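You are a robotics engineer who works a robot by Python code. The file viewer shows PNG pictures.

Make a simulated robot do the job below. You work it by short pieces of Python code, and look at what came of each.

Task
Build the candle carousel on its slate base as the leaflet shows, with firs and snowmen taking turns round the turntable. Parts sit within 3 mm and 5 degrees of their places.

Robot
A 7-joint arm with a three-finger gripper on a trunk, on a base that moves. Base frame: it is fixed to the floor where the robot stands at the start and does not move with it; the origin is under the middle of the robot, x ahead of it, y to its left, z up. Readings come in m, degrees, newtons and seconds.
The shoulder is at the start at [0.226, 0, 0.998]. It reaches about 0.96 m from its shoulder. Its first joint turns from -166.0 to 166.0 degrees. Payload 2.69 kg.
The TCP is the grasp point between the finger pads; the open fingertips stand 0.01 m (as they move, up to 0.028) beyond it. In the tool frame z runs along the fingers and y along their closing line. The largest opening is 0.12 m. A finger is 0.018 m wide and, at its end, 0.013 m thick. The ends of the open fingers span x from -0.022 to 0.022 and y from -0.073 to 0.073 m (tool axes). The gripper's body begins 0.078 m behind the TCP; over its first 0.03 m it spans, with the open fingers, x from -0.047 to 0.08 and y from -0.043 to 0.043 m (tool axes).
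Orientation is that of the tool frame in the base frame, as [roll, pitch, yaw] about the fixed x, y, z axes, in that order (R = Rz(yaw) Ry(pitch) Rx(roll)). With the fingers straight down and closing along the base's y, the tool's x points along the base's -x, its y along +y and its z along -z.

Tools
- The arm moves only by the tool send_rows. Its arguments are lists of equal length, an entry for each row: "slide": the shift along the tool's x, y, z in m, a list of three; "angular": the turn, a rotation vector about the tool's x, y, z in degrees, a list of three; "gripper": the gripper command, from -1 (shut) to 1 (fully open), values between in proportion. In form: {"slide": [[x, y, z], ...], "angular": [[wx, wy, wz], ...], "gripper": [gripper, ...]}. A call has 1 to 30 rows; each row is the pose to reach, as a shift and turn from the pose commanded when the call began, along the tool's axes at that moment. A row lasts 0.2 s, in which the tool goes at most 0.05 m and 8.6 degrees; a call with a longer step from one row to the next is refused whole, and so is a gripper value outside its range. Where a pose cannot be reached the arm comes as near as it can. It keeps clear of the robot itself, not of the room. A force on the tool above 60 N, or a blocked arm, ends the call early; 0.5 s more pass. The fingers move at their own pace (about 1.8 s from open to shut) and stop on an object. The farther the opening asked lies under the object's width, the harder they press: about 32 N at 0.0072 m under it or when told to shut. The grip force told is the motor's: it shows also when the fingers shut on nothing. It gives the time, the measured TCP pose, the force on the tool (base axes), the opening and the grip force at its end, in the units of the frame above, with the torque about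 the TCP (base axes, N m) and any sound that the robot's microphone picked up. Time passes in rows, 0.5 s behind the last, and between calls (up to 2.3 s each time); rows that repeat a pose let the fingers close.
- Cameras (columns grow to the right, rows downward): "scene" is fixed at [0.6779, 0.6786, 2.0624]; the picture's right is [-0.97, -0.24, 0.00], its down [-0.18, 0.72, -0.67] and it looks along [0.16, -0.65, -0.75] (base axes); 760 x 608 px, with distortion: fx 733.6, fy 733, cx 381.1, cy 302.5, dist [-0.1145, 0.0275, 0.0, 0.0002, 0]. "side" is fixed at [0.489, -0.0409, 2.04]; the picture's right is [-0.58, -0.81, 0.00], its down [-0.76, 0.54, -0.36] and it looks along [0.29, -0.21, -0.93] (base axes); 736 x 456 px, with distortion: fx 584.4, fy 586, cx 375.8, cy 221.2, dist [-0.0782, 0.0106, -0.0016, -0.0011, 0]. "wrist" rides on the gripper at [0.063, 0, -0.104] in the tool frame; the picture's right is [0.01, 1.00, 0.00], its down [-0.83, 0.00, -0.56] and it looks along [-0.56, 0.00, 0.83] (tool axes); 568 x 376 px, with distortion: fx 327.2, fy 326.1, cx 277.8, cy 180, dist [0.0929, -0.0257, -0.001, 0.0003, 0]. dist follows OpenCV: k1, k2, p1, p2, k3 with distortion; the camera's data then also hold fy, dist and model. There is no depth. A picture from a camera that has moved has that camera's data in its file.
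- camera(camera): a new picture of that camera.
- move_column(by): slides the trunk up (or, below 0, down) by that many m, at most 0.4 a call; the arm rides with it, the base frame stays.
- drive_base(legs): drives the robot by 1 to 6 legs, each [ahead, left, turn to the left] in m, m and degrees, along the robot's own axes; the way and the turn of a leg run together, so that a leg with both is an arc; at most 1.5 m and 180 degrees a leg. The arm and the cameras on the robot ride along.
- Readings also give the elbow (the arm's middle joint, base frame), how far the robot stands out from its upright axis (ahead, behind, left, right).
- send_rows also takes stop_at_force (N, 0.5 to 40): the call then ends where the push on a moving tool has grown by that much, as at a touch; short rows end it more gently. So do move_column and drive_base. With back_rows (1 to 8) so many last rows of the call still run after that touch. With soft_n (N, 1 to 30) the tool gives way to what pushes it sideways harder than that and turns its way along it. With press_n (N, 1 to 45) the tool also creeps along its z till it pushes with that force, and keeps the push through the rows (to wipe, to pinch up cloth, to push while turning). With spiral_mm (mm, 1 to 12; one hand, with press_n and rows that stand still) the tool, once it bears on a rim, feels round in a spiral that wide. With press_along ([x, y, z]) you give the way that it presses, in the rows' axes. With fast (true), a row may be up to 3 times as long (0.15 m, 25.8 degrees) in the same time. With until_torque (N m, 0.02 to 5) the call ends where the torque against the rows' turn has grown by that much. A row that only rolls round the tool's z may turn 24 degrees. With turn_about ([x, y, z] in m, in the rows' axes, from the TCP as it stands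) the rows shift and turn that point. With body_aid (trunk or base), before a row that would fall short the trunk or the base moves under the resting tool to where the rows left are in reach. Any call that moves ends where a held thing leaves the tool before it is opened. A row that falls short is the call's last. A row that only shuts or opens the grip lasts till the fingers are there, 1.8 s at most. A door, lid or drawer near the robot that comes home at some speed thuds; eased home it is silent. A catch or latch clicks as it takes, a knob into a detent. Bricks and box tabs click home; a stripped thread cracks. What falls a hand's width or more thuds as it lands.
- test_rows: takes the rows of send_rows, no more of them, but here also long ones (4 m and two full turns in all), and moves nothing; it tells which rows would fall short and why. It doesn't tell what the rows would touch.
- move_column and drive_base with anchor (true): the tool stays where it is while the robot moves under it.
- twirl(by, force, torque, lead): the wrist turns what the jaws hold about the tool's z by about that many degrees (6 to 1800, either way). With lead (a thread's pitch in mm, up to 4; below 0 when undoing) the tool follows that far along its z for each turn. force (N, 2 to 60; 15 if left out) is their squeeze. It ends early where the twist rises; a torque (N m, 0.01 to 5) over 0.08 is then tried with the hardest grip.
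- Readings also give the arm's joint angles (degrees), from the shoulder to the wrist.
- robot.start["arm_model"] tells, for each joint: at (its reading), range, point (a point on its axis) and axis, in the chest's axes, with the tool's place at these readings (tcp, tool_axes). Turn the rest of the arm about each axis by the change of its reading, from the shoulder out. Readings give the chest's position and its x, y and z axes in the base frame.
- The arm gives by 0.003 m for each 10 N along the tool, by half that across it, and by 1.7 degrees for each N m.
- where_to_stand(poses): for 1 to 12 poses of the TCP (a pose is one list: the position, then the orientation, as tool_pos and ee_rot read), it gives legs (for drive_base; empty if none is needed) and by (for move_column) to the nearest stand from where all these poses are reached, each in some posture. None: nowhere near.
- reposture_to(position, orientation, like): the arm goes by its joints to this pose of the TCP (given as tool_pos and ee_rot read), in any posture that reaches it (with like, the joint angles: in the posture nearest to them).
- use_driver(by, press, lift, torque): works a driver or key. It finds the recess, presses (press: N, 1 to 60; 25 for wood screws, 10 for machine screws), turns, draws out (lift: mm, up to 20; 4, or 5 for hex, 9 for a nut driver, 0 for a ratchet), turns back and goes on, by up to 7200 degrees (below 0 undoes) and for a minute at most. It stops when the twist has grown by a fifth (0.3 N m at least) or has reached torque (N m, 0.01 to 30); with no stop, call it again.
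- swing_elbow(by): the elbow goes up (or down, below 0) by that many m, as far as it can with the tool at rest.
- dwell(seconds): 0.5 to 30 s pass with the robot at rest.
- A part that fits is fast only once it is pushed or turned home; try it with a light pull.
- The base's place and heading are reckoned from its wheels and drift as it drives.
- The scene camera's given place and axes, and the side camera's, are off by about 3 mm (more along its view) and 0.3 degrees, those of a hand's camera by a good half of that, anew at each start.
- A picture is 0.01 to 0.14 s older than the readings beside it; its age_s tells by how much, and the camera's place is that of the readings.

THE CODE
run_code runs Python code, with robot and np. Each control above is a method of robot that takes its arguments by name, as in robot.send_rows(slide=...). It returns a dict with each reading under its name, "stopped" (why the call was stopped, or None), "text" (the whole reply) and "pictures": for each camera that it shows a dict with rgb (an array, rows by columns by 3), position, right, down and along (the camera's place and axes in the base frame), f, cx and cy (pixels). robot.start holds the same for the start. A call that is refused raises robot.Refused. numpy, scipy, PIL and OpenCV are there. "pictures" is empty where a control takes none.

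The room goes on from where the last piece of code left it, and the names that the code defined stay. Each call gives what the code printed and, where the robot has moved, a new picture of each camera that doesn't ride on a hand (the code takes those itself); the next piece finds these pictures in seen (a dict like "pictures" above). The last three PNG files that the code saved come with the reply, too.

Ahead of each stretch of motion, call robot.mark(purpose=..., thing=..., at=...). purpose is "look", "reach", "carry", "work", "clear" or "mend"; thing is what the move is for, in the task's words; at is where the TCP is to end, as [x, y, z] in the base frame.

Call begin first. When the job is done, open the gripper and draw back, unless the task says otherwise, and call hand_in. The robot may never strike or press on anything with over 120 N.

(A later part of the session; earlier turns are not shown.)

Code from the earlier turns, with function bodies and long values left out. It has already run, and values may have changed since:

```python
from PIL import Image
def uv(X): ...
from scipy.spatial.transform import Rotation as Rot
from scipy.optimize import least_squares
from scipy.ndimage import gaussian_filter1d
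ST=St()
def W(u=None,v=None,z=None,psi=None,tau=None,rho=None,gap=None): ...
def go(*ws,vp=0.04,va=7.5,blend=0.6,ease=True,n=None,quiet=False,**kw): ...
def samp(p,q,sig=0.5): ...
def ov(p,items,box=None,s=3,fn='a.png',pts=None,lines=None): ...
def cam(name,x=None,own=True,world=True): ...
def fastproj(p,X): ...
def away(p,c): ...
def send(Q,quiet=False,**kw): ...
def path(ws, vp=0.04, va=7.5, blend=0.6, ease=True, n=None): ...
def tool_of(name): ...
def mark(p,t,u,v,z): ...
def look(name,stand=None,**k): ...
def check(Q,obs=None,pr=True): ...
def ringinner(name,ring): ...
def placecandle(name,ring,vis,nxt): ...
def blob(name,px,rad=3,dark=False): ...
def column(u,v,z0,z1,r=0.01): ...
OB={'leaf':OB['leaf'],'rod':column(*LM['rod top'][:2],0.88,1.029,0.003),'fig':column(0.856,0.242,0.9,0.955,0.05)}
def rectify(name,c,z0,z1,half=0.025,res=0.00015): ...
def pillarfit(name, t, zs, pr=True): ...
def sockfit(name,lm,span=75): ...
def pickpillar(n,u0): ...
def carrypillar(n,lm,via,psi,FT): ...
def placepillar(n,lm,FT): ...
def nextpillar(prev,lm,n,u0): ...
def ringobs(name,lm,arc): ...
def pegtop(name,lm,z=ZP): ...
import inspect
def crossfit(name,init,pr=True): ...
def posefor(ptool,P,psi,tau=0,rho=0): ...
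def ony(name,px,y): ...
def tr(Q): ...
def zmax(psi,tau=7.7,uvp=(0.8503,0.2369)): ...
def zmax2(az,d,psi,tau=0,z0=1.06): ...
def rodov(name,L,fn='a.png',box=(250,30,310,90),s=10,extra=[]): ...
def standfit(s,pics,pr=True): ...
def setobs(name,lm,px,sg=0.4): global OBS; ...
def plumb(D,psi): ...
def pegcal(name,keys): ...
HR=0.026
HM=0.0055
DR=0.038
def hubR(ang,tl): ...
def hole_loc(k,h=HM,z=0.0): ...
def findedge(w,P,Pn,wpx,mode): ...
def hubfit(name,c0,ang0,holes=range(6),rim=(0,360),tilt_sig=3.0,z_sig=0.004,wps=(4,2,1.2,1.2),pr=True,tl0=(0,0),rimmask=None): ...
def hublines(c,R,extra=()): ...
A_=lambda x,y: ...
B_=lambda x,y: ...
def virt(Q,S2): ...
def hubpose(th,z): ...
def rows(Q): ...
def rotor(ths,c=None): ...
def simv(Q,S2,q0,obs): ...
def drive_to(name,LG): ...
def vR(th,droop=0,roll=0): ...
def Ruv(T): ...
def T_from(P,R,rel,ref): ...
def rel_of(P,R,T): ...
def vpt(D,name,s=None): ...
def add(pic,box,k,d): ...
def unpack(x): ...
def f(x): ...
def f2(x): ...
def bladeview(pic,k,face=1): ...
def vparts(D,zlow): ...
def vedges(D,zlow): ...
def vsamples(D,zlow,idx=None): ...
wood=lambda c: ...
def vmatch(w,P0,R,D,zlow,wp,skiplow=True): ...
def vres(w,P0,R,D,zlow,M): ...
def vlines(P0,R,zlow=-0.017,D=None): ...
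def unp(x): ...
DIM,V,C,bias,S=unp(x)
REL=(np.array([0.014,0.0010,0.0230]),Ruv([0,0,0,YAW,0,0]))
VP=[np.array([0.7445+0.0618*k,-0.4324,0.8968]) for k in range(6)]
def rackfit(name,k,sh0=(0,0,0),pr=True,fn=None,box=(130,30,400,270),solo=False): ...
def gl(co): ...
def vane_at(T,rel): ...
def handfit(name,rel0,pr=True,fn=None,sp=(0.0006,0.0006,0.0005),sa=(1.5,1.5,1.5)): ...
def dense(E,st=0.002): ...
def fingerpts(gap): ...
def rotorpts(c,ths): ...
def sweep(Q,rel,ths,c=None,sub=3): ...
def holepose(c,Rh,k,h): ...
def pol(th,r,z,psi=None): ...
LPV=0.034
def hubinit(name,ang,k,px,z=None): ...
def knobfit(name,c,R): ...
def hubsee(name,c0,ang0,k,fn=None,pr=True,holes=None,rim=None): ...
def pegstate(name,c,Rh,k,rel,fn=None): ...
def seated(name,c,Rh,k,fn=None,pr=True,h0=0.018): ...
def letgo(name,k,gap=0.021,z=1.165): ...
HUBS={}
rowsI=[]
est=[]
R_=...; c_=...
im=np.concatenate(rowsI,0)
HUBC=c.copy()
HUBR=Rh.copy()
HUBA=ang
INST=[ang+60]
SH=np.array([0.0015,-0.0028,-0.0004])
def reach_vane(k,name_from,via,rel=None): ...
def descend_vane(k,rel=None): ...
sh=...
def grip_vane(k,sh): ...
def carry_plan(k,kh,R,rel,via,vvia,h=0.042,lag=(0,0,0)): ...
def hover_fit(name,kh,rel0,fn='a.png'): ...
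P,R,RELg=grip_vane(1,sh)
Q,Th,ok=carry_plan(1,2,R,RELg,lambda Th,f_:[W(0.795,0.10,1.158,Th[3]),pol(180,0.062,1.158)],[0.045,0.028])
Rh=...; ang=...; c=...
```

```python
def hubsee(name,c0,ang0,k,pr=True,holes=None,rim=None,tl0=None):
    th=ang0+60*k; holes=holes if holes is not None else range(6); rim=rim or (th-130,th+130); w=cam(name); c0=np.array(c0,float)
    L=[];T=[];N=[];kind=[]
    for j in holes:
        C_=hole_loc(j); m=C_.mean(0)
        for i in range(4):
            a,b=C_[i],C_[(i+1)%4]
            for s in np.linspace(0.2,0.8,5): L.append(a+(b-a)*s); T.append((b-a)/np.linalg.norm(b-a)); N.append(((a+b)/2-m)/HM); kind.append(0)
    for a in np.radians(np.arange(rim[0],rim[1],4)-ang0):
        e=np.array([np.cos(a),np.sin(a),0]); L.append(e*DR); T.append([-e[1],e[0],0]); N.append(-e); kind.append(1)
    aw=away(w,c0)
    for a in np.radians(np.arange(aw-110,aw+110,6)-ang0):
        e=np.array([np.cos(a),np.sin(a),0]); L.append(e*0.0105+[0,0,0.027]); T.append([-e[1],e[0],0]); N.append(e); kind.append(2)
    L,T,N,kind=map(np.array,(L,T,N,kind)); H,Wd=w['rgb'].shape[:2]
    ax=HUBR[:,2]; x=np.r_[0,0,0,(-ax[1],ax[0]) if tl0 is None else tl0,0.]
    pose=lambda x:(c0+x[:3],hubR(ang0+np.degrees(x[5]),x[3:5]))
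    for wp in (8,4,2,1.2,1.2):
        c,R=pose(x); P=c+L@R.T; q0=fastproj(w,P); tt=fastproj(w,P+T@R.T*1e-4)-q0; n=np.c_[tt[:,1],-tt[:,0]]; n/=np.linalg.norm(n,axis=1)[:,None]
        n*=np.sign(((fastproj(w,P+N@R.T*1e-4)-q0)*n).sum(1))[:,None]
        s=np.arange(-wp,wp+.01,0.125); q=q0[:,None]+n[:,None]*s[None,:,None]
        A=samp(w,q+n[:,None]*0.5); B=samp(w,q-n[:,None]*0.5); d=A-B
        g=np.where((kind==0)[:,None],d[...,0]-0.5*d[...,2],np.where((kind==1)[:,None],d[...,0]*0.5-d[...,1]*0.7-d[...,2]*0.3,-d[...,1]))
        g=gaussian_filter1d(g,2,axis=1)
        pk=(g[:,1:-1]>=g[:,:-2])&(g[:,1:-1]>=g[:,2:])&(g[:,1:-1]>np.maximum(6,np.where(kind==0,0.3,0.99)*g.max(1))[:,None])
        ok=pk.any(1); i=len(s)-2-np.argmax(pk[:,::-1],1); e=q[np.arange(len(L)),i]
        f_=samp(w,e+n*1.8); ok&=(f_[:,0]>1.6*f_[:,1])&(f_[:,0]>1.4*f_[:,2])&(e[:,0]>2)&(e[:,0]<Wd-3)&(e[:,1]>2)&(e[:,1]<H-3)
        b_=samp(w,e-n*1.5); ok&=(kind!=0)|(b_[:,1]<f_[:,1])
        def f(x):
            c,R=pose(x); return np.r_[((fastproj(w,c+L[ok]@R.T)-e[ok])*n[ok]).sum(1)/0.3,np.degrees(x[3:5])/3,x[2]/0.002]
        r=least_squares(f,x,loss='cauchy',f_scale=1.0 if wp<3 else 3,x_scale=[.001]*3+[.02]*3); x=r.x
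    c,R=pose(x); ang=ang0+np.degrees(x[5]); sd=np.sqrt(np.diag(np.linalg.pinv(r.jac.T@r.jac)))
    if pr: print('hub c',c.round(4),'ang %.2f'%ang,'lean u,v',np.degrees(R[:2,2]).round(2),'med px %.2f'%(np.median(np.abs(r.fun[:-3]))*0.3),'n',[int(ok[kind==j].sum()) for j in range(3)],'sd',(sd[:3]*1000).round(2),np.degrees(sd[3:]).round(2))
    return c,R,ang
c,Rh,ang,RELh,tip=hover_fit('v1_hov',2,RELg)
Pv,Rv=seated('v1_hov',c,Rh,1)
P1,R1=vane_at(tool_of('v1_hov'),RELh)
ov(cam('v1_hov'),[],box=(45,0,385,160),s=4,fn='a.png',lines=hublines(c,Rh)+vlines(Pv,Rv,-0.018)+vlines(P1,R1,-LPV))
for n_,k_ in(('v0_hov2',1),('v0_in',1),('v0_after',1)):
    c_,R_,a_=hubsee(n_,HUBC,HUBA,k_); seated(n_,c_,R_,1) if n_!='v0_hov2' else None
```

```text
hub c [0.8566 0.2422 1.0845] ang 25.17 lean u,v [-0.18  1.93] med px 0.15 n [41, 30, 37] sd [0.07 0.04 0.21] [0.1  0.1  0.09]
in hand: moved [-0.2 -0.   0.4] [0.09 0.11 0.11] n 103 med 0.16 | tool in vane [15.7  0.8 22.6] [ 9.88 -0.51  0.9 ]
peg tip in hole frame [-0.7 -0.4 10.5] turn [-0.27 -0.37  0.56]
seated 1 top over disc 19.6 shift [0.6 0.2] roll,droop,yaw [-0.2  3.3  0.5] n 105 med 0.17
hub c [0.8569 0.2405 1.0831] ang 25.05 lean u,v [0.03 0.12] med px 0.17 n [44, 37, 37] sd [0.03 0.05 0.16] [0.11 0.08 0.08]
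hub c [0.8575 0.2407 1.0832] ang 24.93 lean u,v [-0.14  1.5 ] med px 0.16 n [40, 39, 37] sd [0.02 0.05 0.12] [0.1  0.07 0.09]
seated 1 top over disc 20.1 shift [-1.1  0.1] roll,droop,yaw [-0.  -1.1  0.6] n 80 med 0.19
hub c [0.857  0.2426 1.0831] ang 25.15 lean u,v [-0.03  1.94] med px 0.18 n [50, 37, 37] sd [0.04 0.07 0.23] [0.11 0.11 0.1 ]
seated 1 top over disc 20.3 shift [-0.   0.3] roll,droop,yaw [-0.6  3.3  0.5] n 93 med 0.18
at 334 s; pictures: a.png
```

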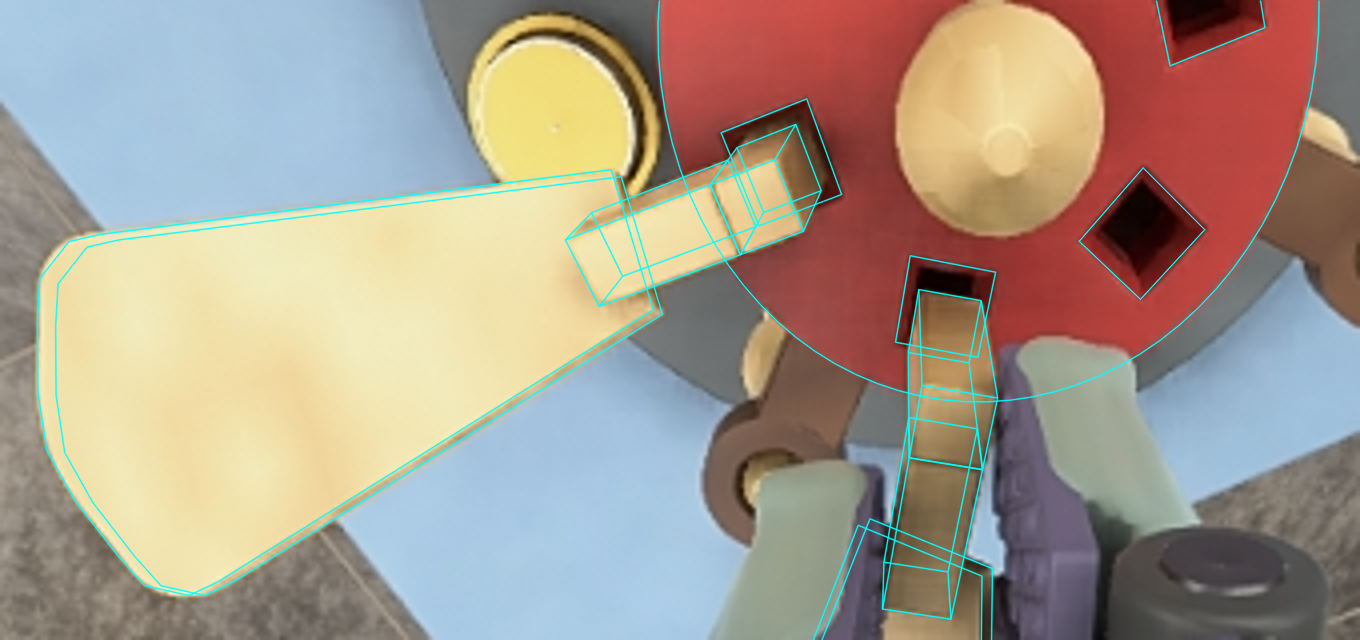

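```python
def insert(name,kh,c,Rh,rel,force=7,deep=0.0205):
    t=tool_of(name); ST.cmd=t.copy()
    T0=T_from(*holepose(c,Rh,kh,LPV+0.002),rel,t); Ta=T_from(*holepose(c,Rh,kh,LPV-0.012),rel,t); Tb=T_from(*holepose(c,Rh,kh,LPV-deep),rel,t)
    mark('carry','vane',*Tb[:2],Tb[2]+0.004)
    ws=([W(*T0)] if t[2]-T0[2]>0.002 else [])+[W(*Ta),W(*Tb)]
    return go(*ws,vp=[0.003]*(len(ws)-1)+[0.0013],blend=0.4,ease=False,stop_at_force=force)
r=insert('v1_hov',2,c,Rh,RELh)
p=look('v1_in',fn='b.png'); c,Rh,ang=hubsee('v1_in',c,ang,2); RELi=handfit('v1_in',RELh,sp=(0.0004,0.0004,0.0003)); tip=pegstate('v1_in',c,Rh,2,RELh,'a.png')
seated('v1_in',c,Rh,1); seated('v1_in',c,Rh,2);
```

```text
t 337.2 | uvz [0.8204 0.264  1.1228] ang [155.2  -1.4   2.9] F [0.4 0.4 0.9] M [ 0.02 -0.05  0.  ] gap 0.0128 gf 18.2
   q [-63.6, 118.0, 75.2, 70.8, 63.3, 112.5, 40.3] elbow [0.517 0.15  1.211]
   >> stopped in row 15: the force on the tool changed by as much 
   meas-cmd mm [-1.5 -2.7  0.1] [0.08 0.13 0.27] rows 15
  cam-cmd [-0.8 -1.   0.3] [0.11 0.07 0.22]  fk-cmd [-2.9 -2.2  0.2]
hub c [0.8561 0.2401 1.0837] ang 25.12 lean u,v [-1.28  1.09] med px 0.08 n [29, 33, 37] sd [0.06 0.03 0.15] [0.08 0.08 0.1 ]
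in hand: moved [ 0.3 -0.   0.1] [1.77 2.85 0.58] n 76 med 0.18 | tool in vane [14.   1.6 22.6] [ 9.38  1.95 -1.27]
peg tip in hole frame [  1.1  -0.2 -16.3] turn [ 1.53 -0.45  0.18]
seated 1 top over disc 19.4 shift [0.7 0.2] roll,droop,yaw [-0.3  3.3  0.8] n 88 med 0.19
seated 2 top over disc 19.9 shift [ 0.1 -0.8] roll,droop,yaw [2.9 2.9 0.7] n 67 med 0.19
at 337 s; pictures: scene, side, b.png, a.png
```

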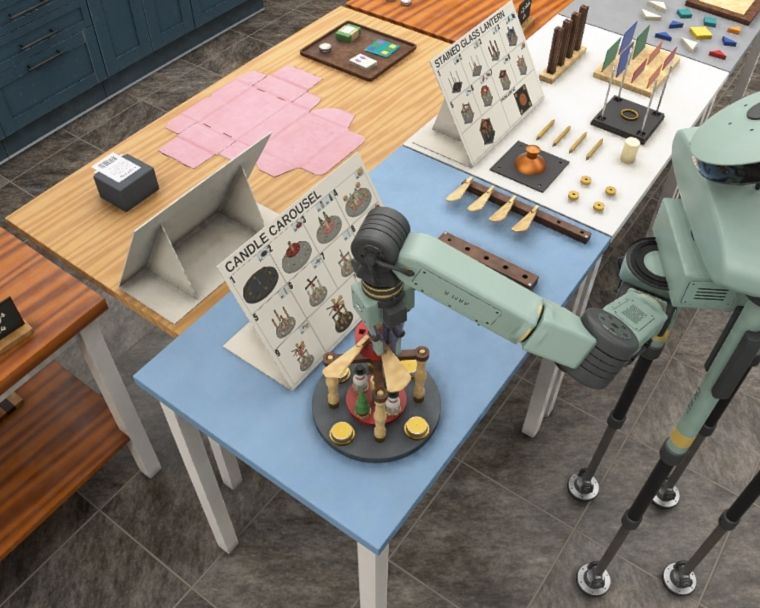

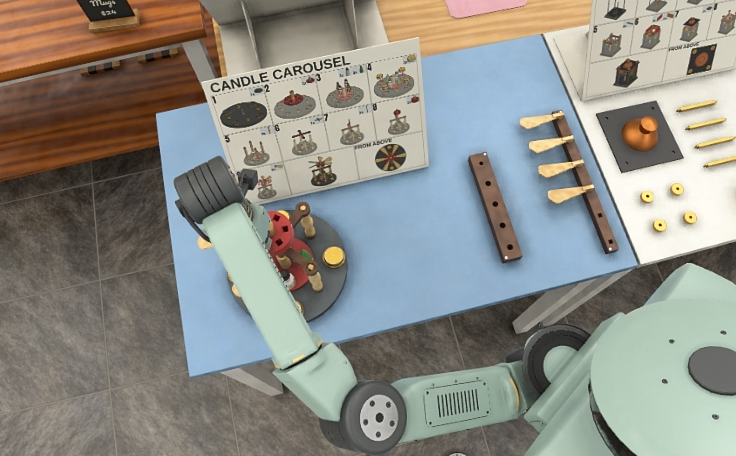

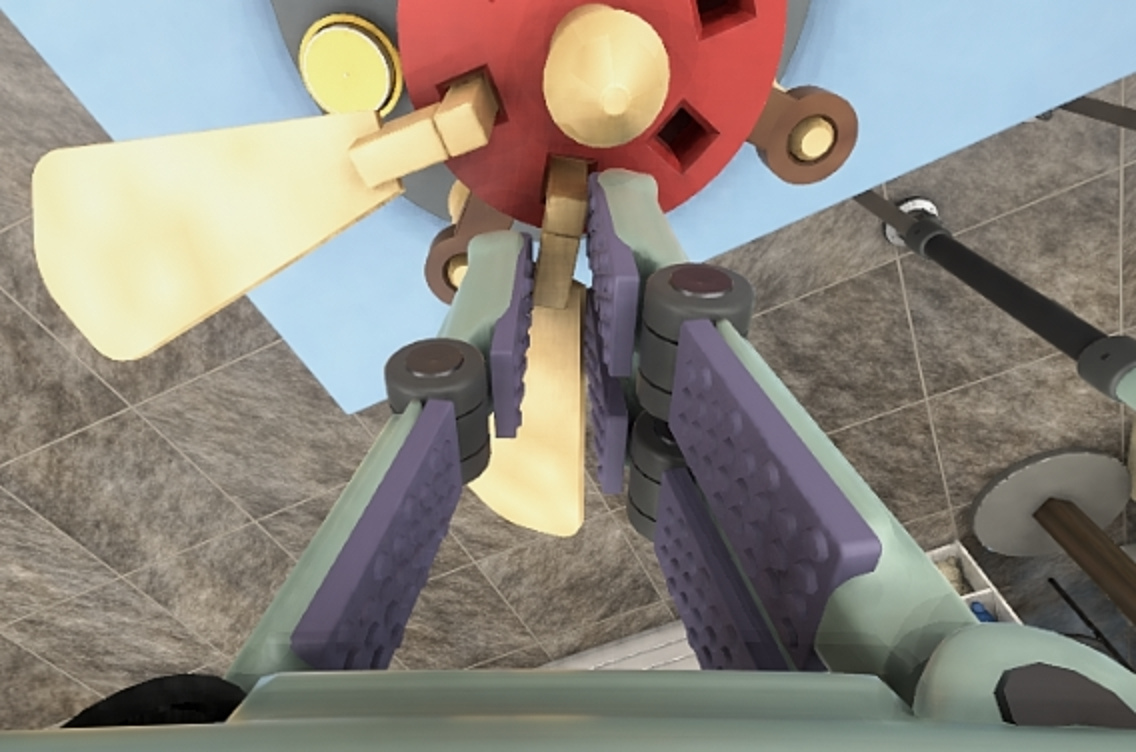

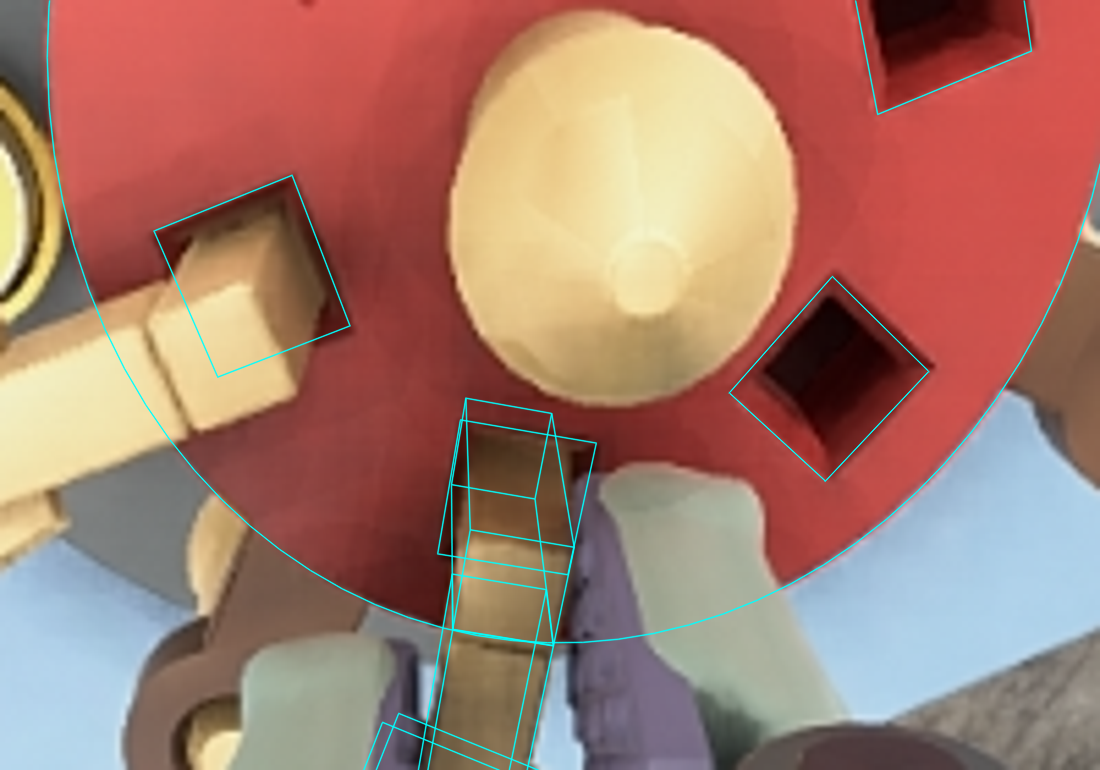

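```python
letgo('v1_in',2)
p=look('v1_after',fn='c.png'); c,Rh,ang=hubsee('v1_after',c,ang,2); S1=seated('v1_after',c,Rh,1,h0=0.02); S2_=seated('v1_after',c,Rh,2,h0=0.02)
HUBC=c.copy(); HUBR=Rh.copy(); HUBA=ang; INST=[ang+60,ang+120]
if abs(ST.r['contact_force'][2])<3 and reach_vane(2,'v1_after',[W(0.822,0.19,1.166,150)]):
    P,R,sh=descend_vane(2)
```

```text
every row is in reach
t 339.0 | uvz [0.8203 0.265  1.1626] ang [155.2  -1.4   2.9] F [-0.3 -0.1  0.7] M [0.   0.02 0.  ] gap 0.0204 gf 0.1
   q [-60.8, 122.9, 77.3, 63.0, 60.6, 115.3, 43.9] elbow [0.532 0.135 1.237]
   meas-cmd mm [-0.7 -0.7 -2.4] [-0.03  0.07  0.05] rows 6
  cam-cmd [ 0.3  0.3 -0.3] [-0.07 -0.1  -0.01]  fk-cmd [-1.  -0.8 -0.2]
hub c [0.8558 0.2419 1.0839] ang 25.04 lean u,v [-1.25  2.1 ] med px 0.19 n [45, 35, 37] sd [0.07 0.05 0.26] [0.12 0.1  0.1 ]
seated 1 top over disc 19.8 shift [0.8 0.2] roll,droop,yaw [-0.4  3.   0.8] n 92 med 0.10
seated 2 top over disc 23.9 shift [-1.  -0.9] roll,droop,yaw [2.8 4.3 0.6] n 134 med 0.09
check: rows 22 clear (np.float64(0.105), 'hand', 'rotor') at [  0.822   0.25    1.165 154.068] err 0.0000 q end [  6. 118.  86. 112.  63.  81.  -6.] margin [ 98.   0.  61.  35. 101.   0. 130.] elbow end [ 0.808 -0.055  1.207] zmin 1.207
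22 every row is in reach finger clearance 18
t 343.7 | uvz [ 0.8669 -0.4223  0.9448] ang [100.6  -2.4   0.4] F [ 0.  -0.1  0.2] M [0.03 0.02 0.  ] gap 0.0223 gf 0.0
   q [7.6, 106.4, 78.2, 113.0, 70.4, 91.6, -11.4] elbow [ 0.837 -0.05   1.144]
   meas-cmd mm [-1.5 -2.  -1.2] [-0.2   0.01  0.26] rows 22
  cam-cmd [-2.3 -0.3 -0.4] [-0.19 -0.19  0.16]  fk-cmd [-2.2 -0.6 -0.2]
vane 2 [ 0.8688 -0.4347  0.8976] th,droop,roll [90.39  3.01 -0.57] shift [ 0.5 -1.8  0.8] sd z 0.31 n [111, 111, 88] med 0.16 | tool in vane [11.6  2.1 48.7] [10.21  0.46  0.33]
[  1.3   1.  -25.8] [ 0.19 -0.46 -0.31]
t 345.0 | uvz [ 0.8682 -0.4198  0.9183] ang [101.1  -2.9   0.1] F [-0.2  0.1 -0.5] M [ 0.03  0.03 -0.01] gap 0.0223 gf 0.1
   q [7.1, 104.7, 80.8, 114.9, 73.3, 89.2, -12.3] elbow [ 0.842 -0.05   1.129]
   meas-cmd mm [ 0.8 -0.3 -1.7] [0.3  0.16 0.12] rows 5
  cam-cmd [ 2.1  0.7 -0.3] [0.21 0.18 0.15]  fk-cmd [-0.1  0.1 -0.6]
vane 2 [ 0.8701 -0.4342  0.8974] th,droop,roll [90.4   2.54 -0.22] shift [ 1.9 -1.5  0.6] sd z 0.27 n [90, 113, 41] med 0.16 | tool in vane [14.4  0.4 23.1] [10.61 -0.35 -0.12]
at 345 s; pictures: scene, side, c.png, b.png, a.png
```

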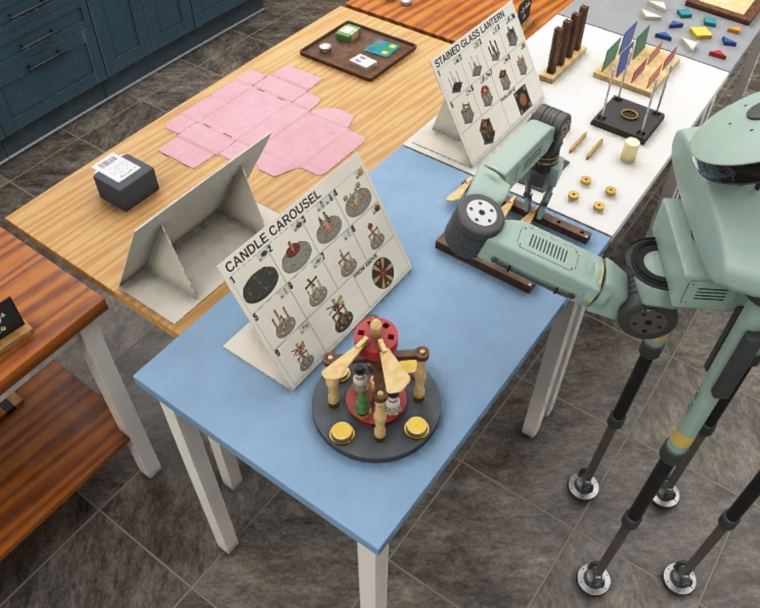

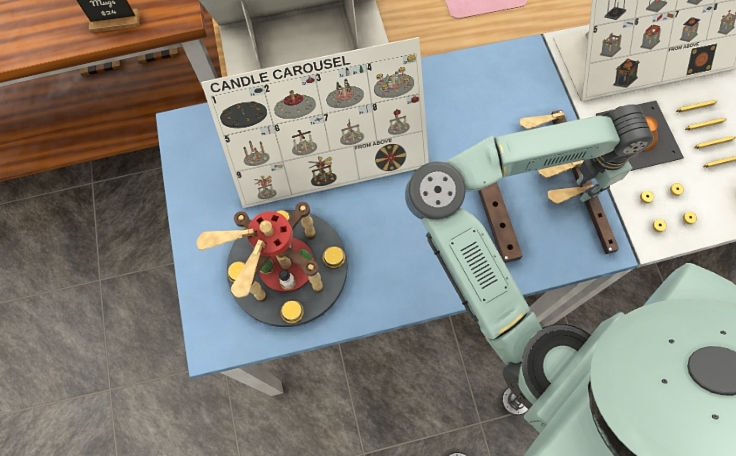

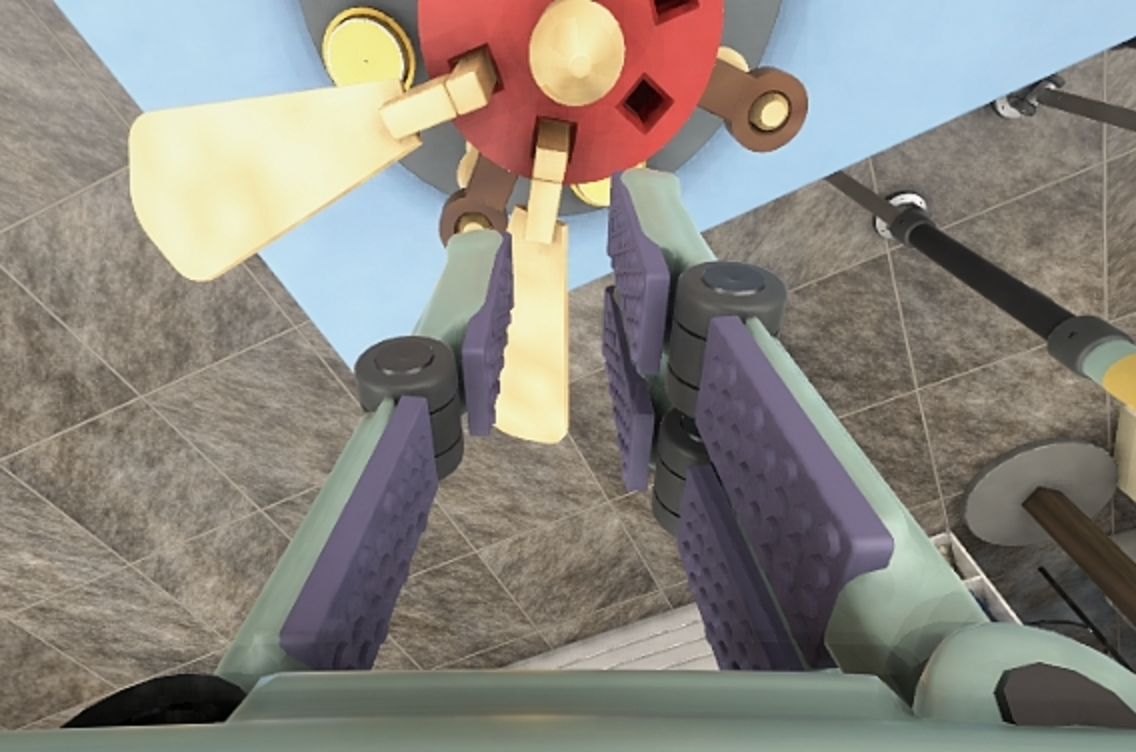

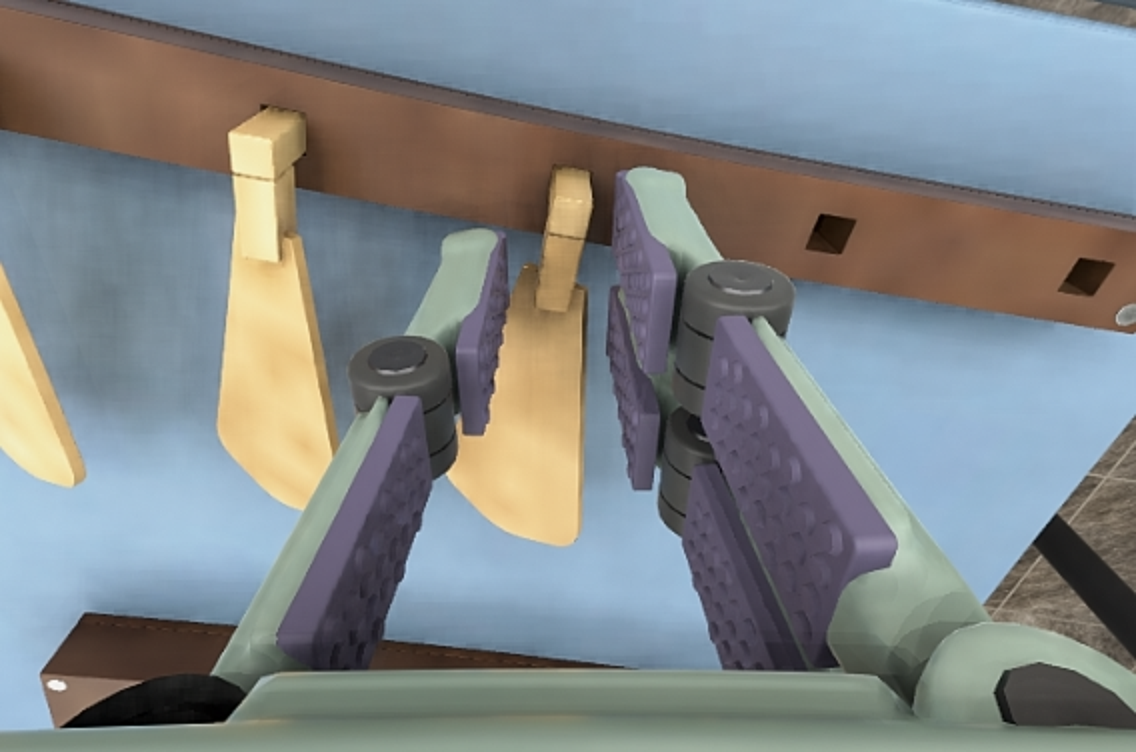

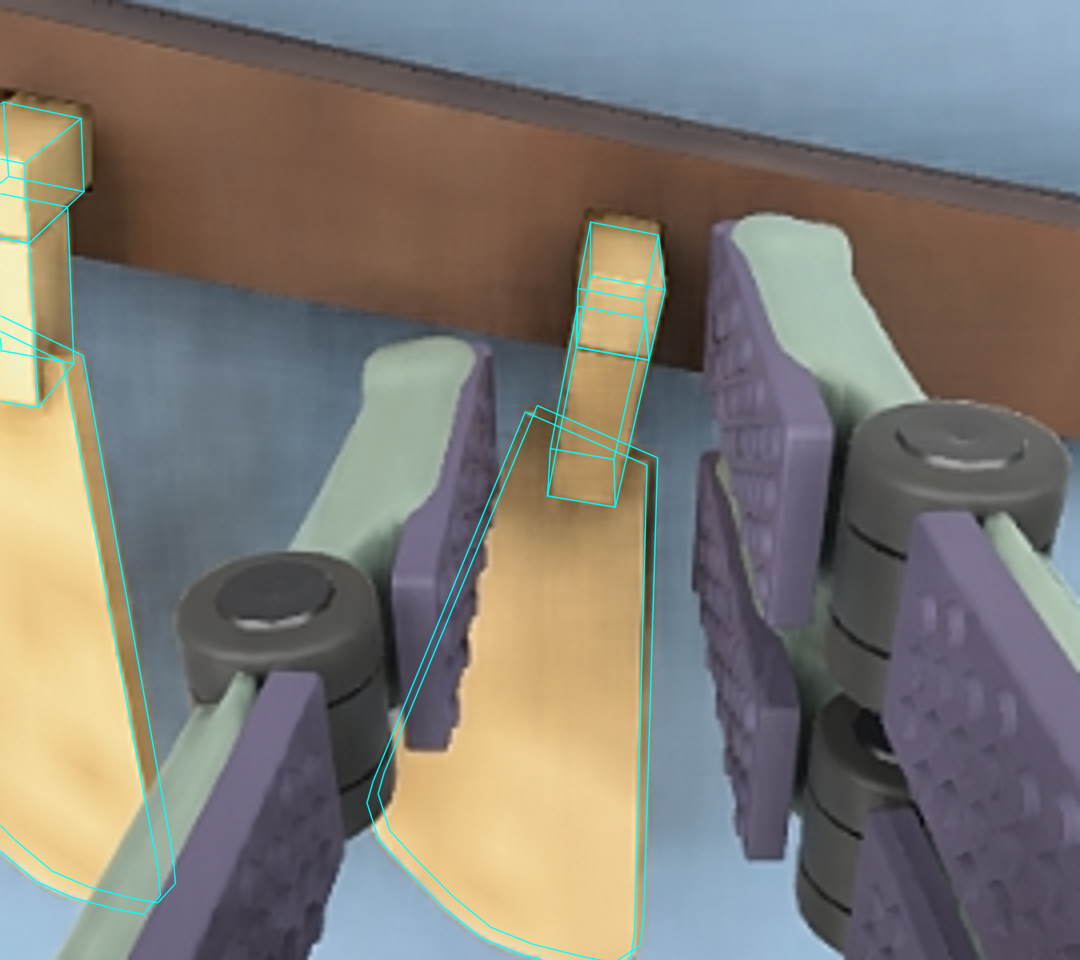

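```python
def aim(c,Rh,kh,h):
    """the vane upright (a little droop), its peg's tip on the hole's axis"""
    Pg,Rg=holepose(c,Rh,kh,0); th=np.degrees(np.arctan2(Rg[1,0],Rg[0,0])); Rv=vR(th,1.0,0)
    d=h-LPV; tipP=Pg+(Rg[:,2]*d if d>-0.004 else Rg[:,2]*-0.004+Rv[:,2]*(d+0.004))
    return tipP+Rv[:,2]*LPV,Rv
exec(inspect.getsource(carry_plan).replace('holepose(HUBC,HUBR,kh,h)','aim(HUBC,HUBR,kh,h)'))
def insert(name,kh,c,Rh,rel,force=3.5,deep=0.019):
    t=tool_of(name); ST.cmd=t.copy()
    T0=T_from(*aim(c,Rh,kh,LPV+0.002),rel,t); Ta=T_from(*aim(c,Rh,kh,LPV-0.011),rel,t); Tb=T_from(*aim(c,Rh,kh,LPV-deep),rel,t)
    mark('carry','vane',*Tb[:2],Tb[2]+0.004)
    ws=([W(*T0)] if t[2]-T0[2]>0.002 else [])+[W(*Ta),W(*Tb)]
    return go(*ws,vp=[0.003]*(len(ws)-1)+[0.0012],blend=0.4,ease=False,stop_at_force=force)
def seated(name,c,Rh,k,pr=True,h0=0.020):
    """the pose of the vane in hole k, in the hole's frame; the peg is held to the hole's axis at mid depth"""
    w=cam(name); Pg,Rg=holepose(c,Rh,k,h0); x=np.r_[0,0,0,0,3.0,0]; lv=h0+0.0085
    pose=lambda x:(Pg+Rg@(x[:3]+[lv*np.radians(x[4]),-lv*np.radians(x[3]),0]),Rg@Rot.from_rotvec(np.radians(x[3:])).as_matrix())
    for wp in (6,3,1.5,1.2):
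        M=vmatch(w,*pose(x),DIM,-0.017,wp); fs=1.5 if wp<5 else 4
        def f(x):
            r=vres(w,*pose(x),DIM,-0.017,M)/0.3; r=np.sign(r)*fs*np.sqrt(np.log1p((r/fs)**2))
            return np.r_[r*0.6,(x-[0,0,0,0,3,0])/[0.00015,0.00015,0.003,2,2,3]]
        s=least_squares(f,x,x_scale='jac',max_nfev=20); x=s.x
    sd=np.sqrt(np.diag(np.linalg.pinv(s.jac.T@s.jac)))
    if pr: print('seated',k,'top over disc %.1f±%.1f'%((h0+x[2])*1000,sd[2]*1000),'shift',(x[:2]*1000).round(1),'roll,droop,yaw',x[3:].round(1),'±',sd[3:].round(1),'n',len(M),'med %.2f'%(np.median(np.abs(s.fun[:-6]))*0.5))
    return pose(x)
c_,R_,a_=hubsee('v1_after',HUBC,HUBA,2); seated('v1_after',c_,R_,1); seated('v1_after',c_,R_,2)
P,R,RELg=grip_vane(2,sh)
Q,Th,ok=carry_plan(2,3,R,RELg,lambda Th,f_:[W(0.825,0.05,1.157,f_(0.95)),W(0.815,0.17,1.158,Th[3])],[0.045,0.035])
if ok and len(Q)<=30:
    mark('carry','vane',*Th[:2],1.126); send(Q); p=look('v2_hov',fn='b.png'); c,Rh,ang,RELh,tip=hover_fit('v2_hov',3,RELg)
    Sv=seated('v2_hov',c,Rh,2)
    ov(cam('v2_hov'),[],box=(45,0,385,160),s=4,fn='a.png',lines=hublines(c,Rh)+vlines(*Sv,-0.02)+vlines(*vane_at(tool_of('v2_hov'),RELh),-LPV))
```

```text
hub c [0.8559 0.2419 1.0841] ang 25.05 lean u,v [-1.26  2.07] med px 0.17 n [45, 35, 37] sd [0.07 0.04 0.26] [0.11 0.11 0.11]
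seated 1 top over disc 19.4±0.4 shift [-0.   0.1] roll,droop,yaw [-0.5  3.   0.8] ± [0.3 0.2 0.1] n 92 med 0.09
seated 2 top over disc 19.3±0.4 shift [-0.1 -0. ] roll,droop,yaw [2.1 2.8 0.7] ± [0.3 0.2 0.1] n 128 med 0.13
t 346.3 | uvz [ 0.868  -0.4198  0.9183] ang [100.9  -2.8  -0.1] F [1.4 0.3 1.3] M [ 0.    0.   -0.03] gap 0.0128 gf 18.6
   q [7.1, 104.7, 80.8, 114.9, 73.3, 89.2, -12.3] elbow [ 0.842 -0.051  1.135]
   >> mean force: [-0.32, -0.12, 0.02]
   meas-cmd mm [-1.5 -1.1 -1.5] [-0.11  0.08 -0.23] rows 1
  cam-cmd [-1.2  0.2 -1. ] [ 0.    0.04 -0.22]  fk-cmd [-2.1 -0.6 -0.4]
vane 2 [ 0.8698 -0.4342  0.8969] th,droop,roll [91.17  2.21  0.65] shift [ 1.  -1.3  0.1] sd z 0.28 n [94, 125, 41] med 0.16 | tool in vane [14.8  1.4 22.5] [ 9.83 -0.77 -1.11]
check: rows 28 clear (np.float64(0.091), 'hand', 'rotor') at [  0.818   0.223   1.148 214.881] err 0.0000 q end [-65. 118.  67.  79.  66. 114. -28.] margin [ 98.   3.  67.  33.  91.   0. 120.] elbow end [0.501 0.149 1.216] zmin 1.134
28 every row is in reach {15: (224, 235), 16: (186, 192), 17: (149, 151), 18: (117, 115), 19: (88, 81), 20: (65, 50), 21: (51, 29), 22: (42, 19), 23: (32, 14), 24: (22, 13), 25: (15, 12), 26: (12, 8), 27: (10, 6)}
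[  0.8184   0.2232   1.148  214.8808  -1.7599  -0.9403]
t 352.4 | uvz [0.8184 0.2212 1.1491] ang [-145.1   -1.5   -1.1] F [1.5 0.5 0. ] M [ 0.01  0.01 -0.01] gap 0.0128 gf 18.1
   q [-65.4, 117.8, 66.5, 79.8, 65.8, 114.5, -28.2] elbow [0.503 0.149 1.216]
   meas-cmd mm [-0.  -2.   1.1] [ 0.03  0.26 -0.16] rows 28
  cam-cmd [ 0.9  0.1 -0.2] [ 0.07  0.06 -0.11]  fk-cmd [ 0.8 -1.1 -0.1]
hub c [0.856  0.2426 1.0816] ang 25.71 lean u,v [-0.7   2.04] med px 0.17 n [37, 33, 37] sd [0.06 0.06 0.24] [0.11 0.1  0.12]
in hand: moved [-0.  -0.   0.1] [ 0.33 -0.09  0.21] n 113 med 0.18 | tool in vane [14.9  1.6 22.3] [ 9.61 -0.92 -1.42]
peg tip in hole frame [-0.2  0.5  9.9] turn [-2.07  1.13 -0.5 ]
seated 2 top over disc 19.6±0.4 shift [-0.1 -0.4] roll,droop,yaw [ 2.2  2.8 -0.1] ± [0.2 0.2 0.1] n 130 med 0.18
at 352 s; pictures: scene, side, c.png, b.png, a.png
```

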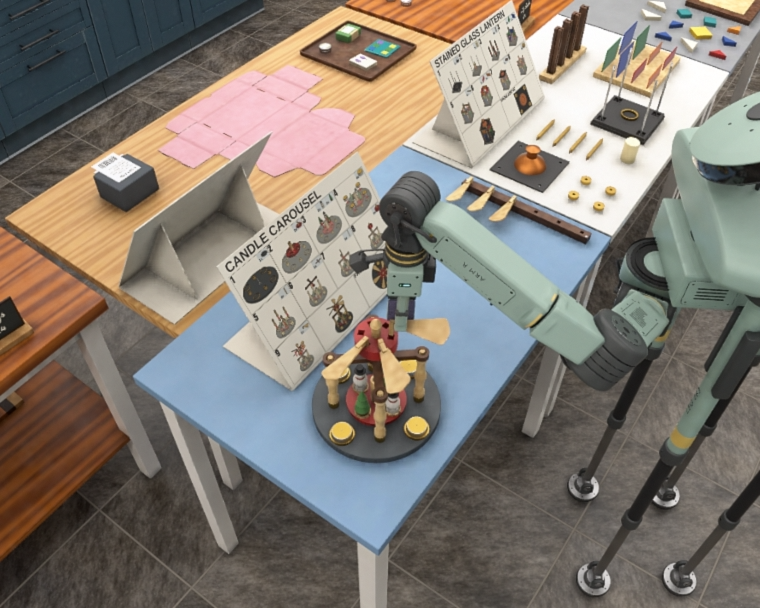

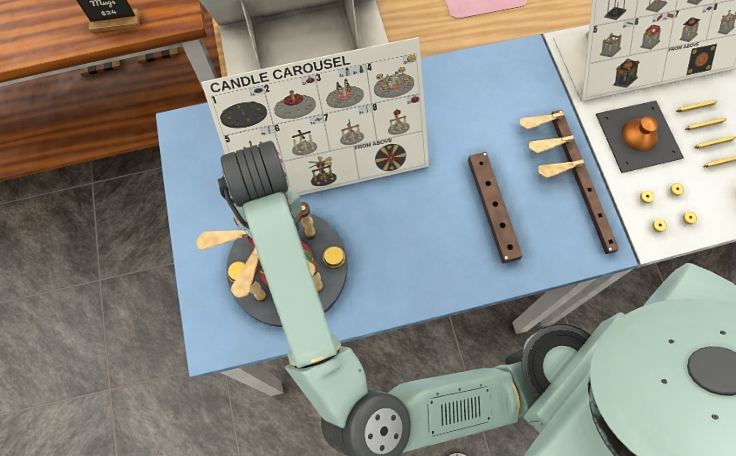

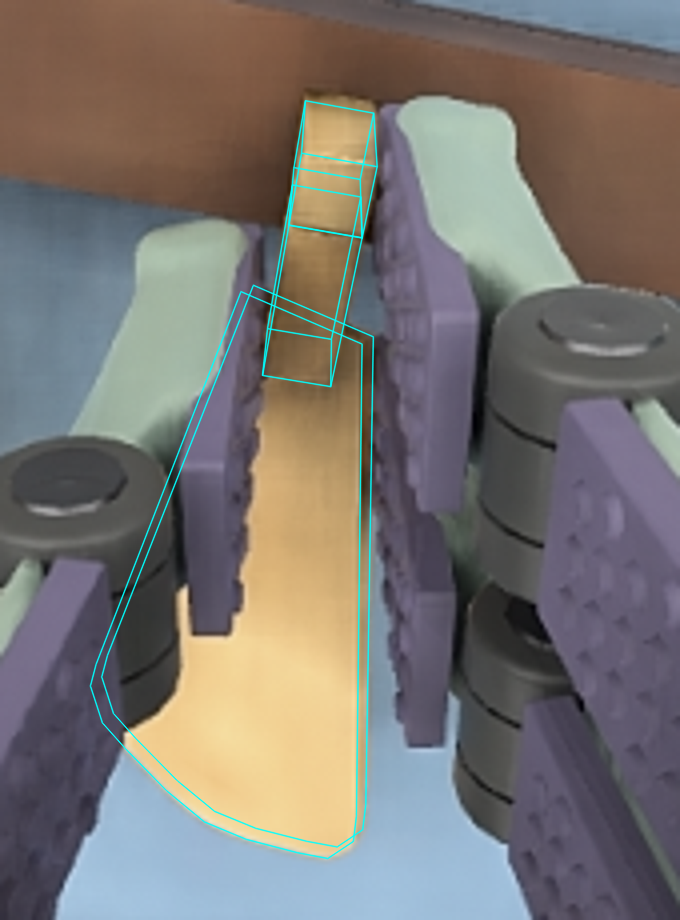

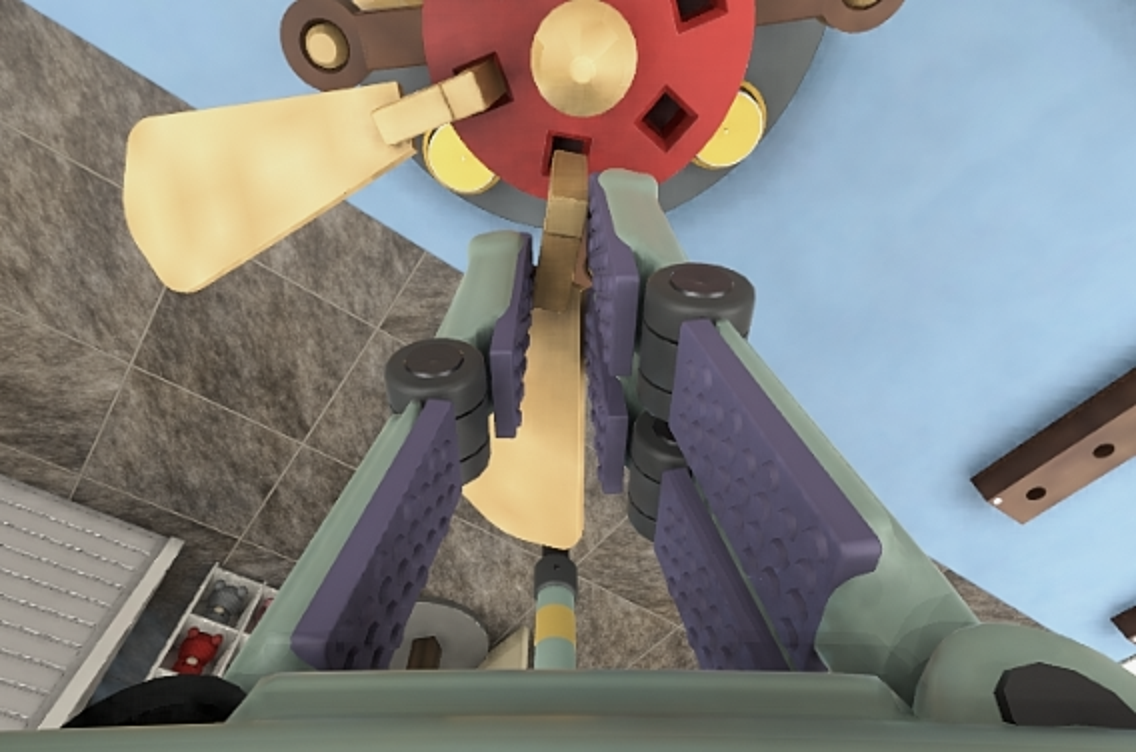

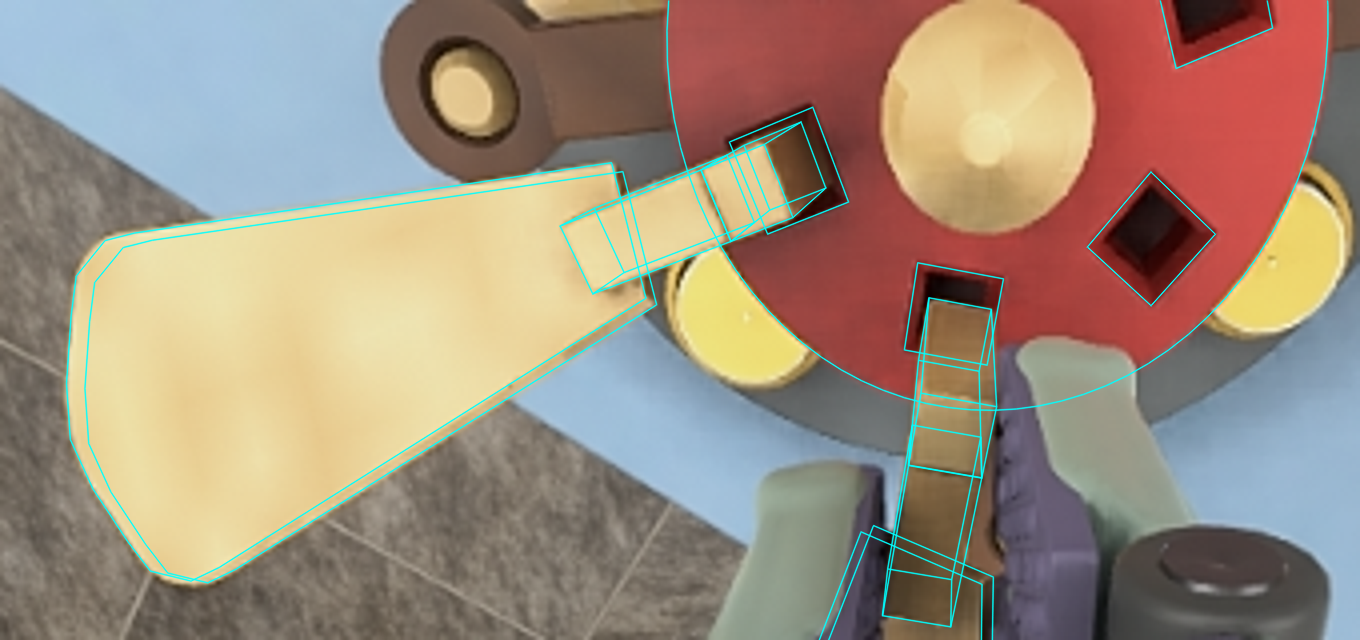

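```python
def after_insert(name,kh,c,ang,rel):
    look(name,fn='b.png'); c,Rh,ang=hubsee(name,c,ang,kh); reli=handfit(name,rel,sp=(0.0004,0.0004,0.0003)); tip=pegstate(name,c,Rh,kh,rel,'a.png'); seated(name,c,Rh,kh); return c,Rh,ang,tip
r=insert('v2_hov',3,c,Rh,RELh)
c,Rh,ang,tip=after_insert('v2_in',3,c,ang,RELh)
```

```text
t 355.5 | uvz [0.8182 0.2206 1.1224] ang [-144.8   -1.9   -1.1] F [-0.6  0.1  1.4] M [0.02 0.01 0.01] gap 0.0128 gf 18.1
   q [-67.0, 115.8, 67.1, 84.0, 66.5, 112.1, -29.9] elbow [0.491 0.153 1.2  ]
   >> stopped in row 13: the force on the tool changed by as much 
   meas-cmd mm [-1.1 -2.5 -0. ] [-0.22 -0.07 -0.  ] rows 14
  cam-cmd [ 0.  -0.9  1.3] [-0.21 -0.08  0.02]  fk-cmd [-1.1 -1.3  1.2]
hub c [0.8557 0.2413 1.0832] ang 25.28 lean u,v [-2.19  0.24] med px 0.16 n [35, 35, 37] sd [0.04 0.04 0.14] [0.08 0.08 0.08]
in hand: moved [ 0.1 -0.   0.1] [0.18 0.03 0.16] n 89 med 0.17 | tool in vane [14.8  1.7 22.3] [ 9.56 -0.85 -1.45]
peg tip in hole frame [ -0.3  -0.2 -14.7] turn [-1.16 -0.8   0.2 ]
seated 3 top over disc 19.1±0.3 shift [-0.  -0.1] roll,droop,yaw [-1.  -0.9  0.4] ± [0.3 0.1 0.1] n 77 med 0.19
at 355 s; pictures: scene, side, b.png, a.png
```

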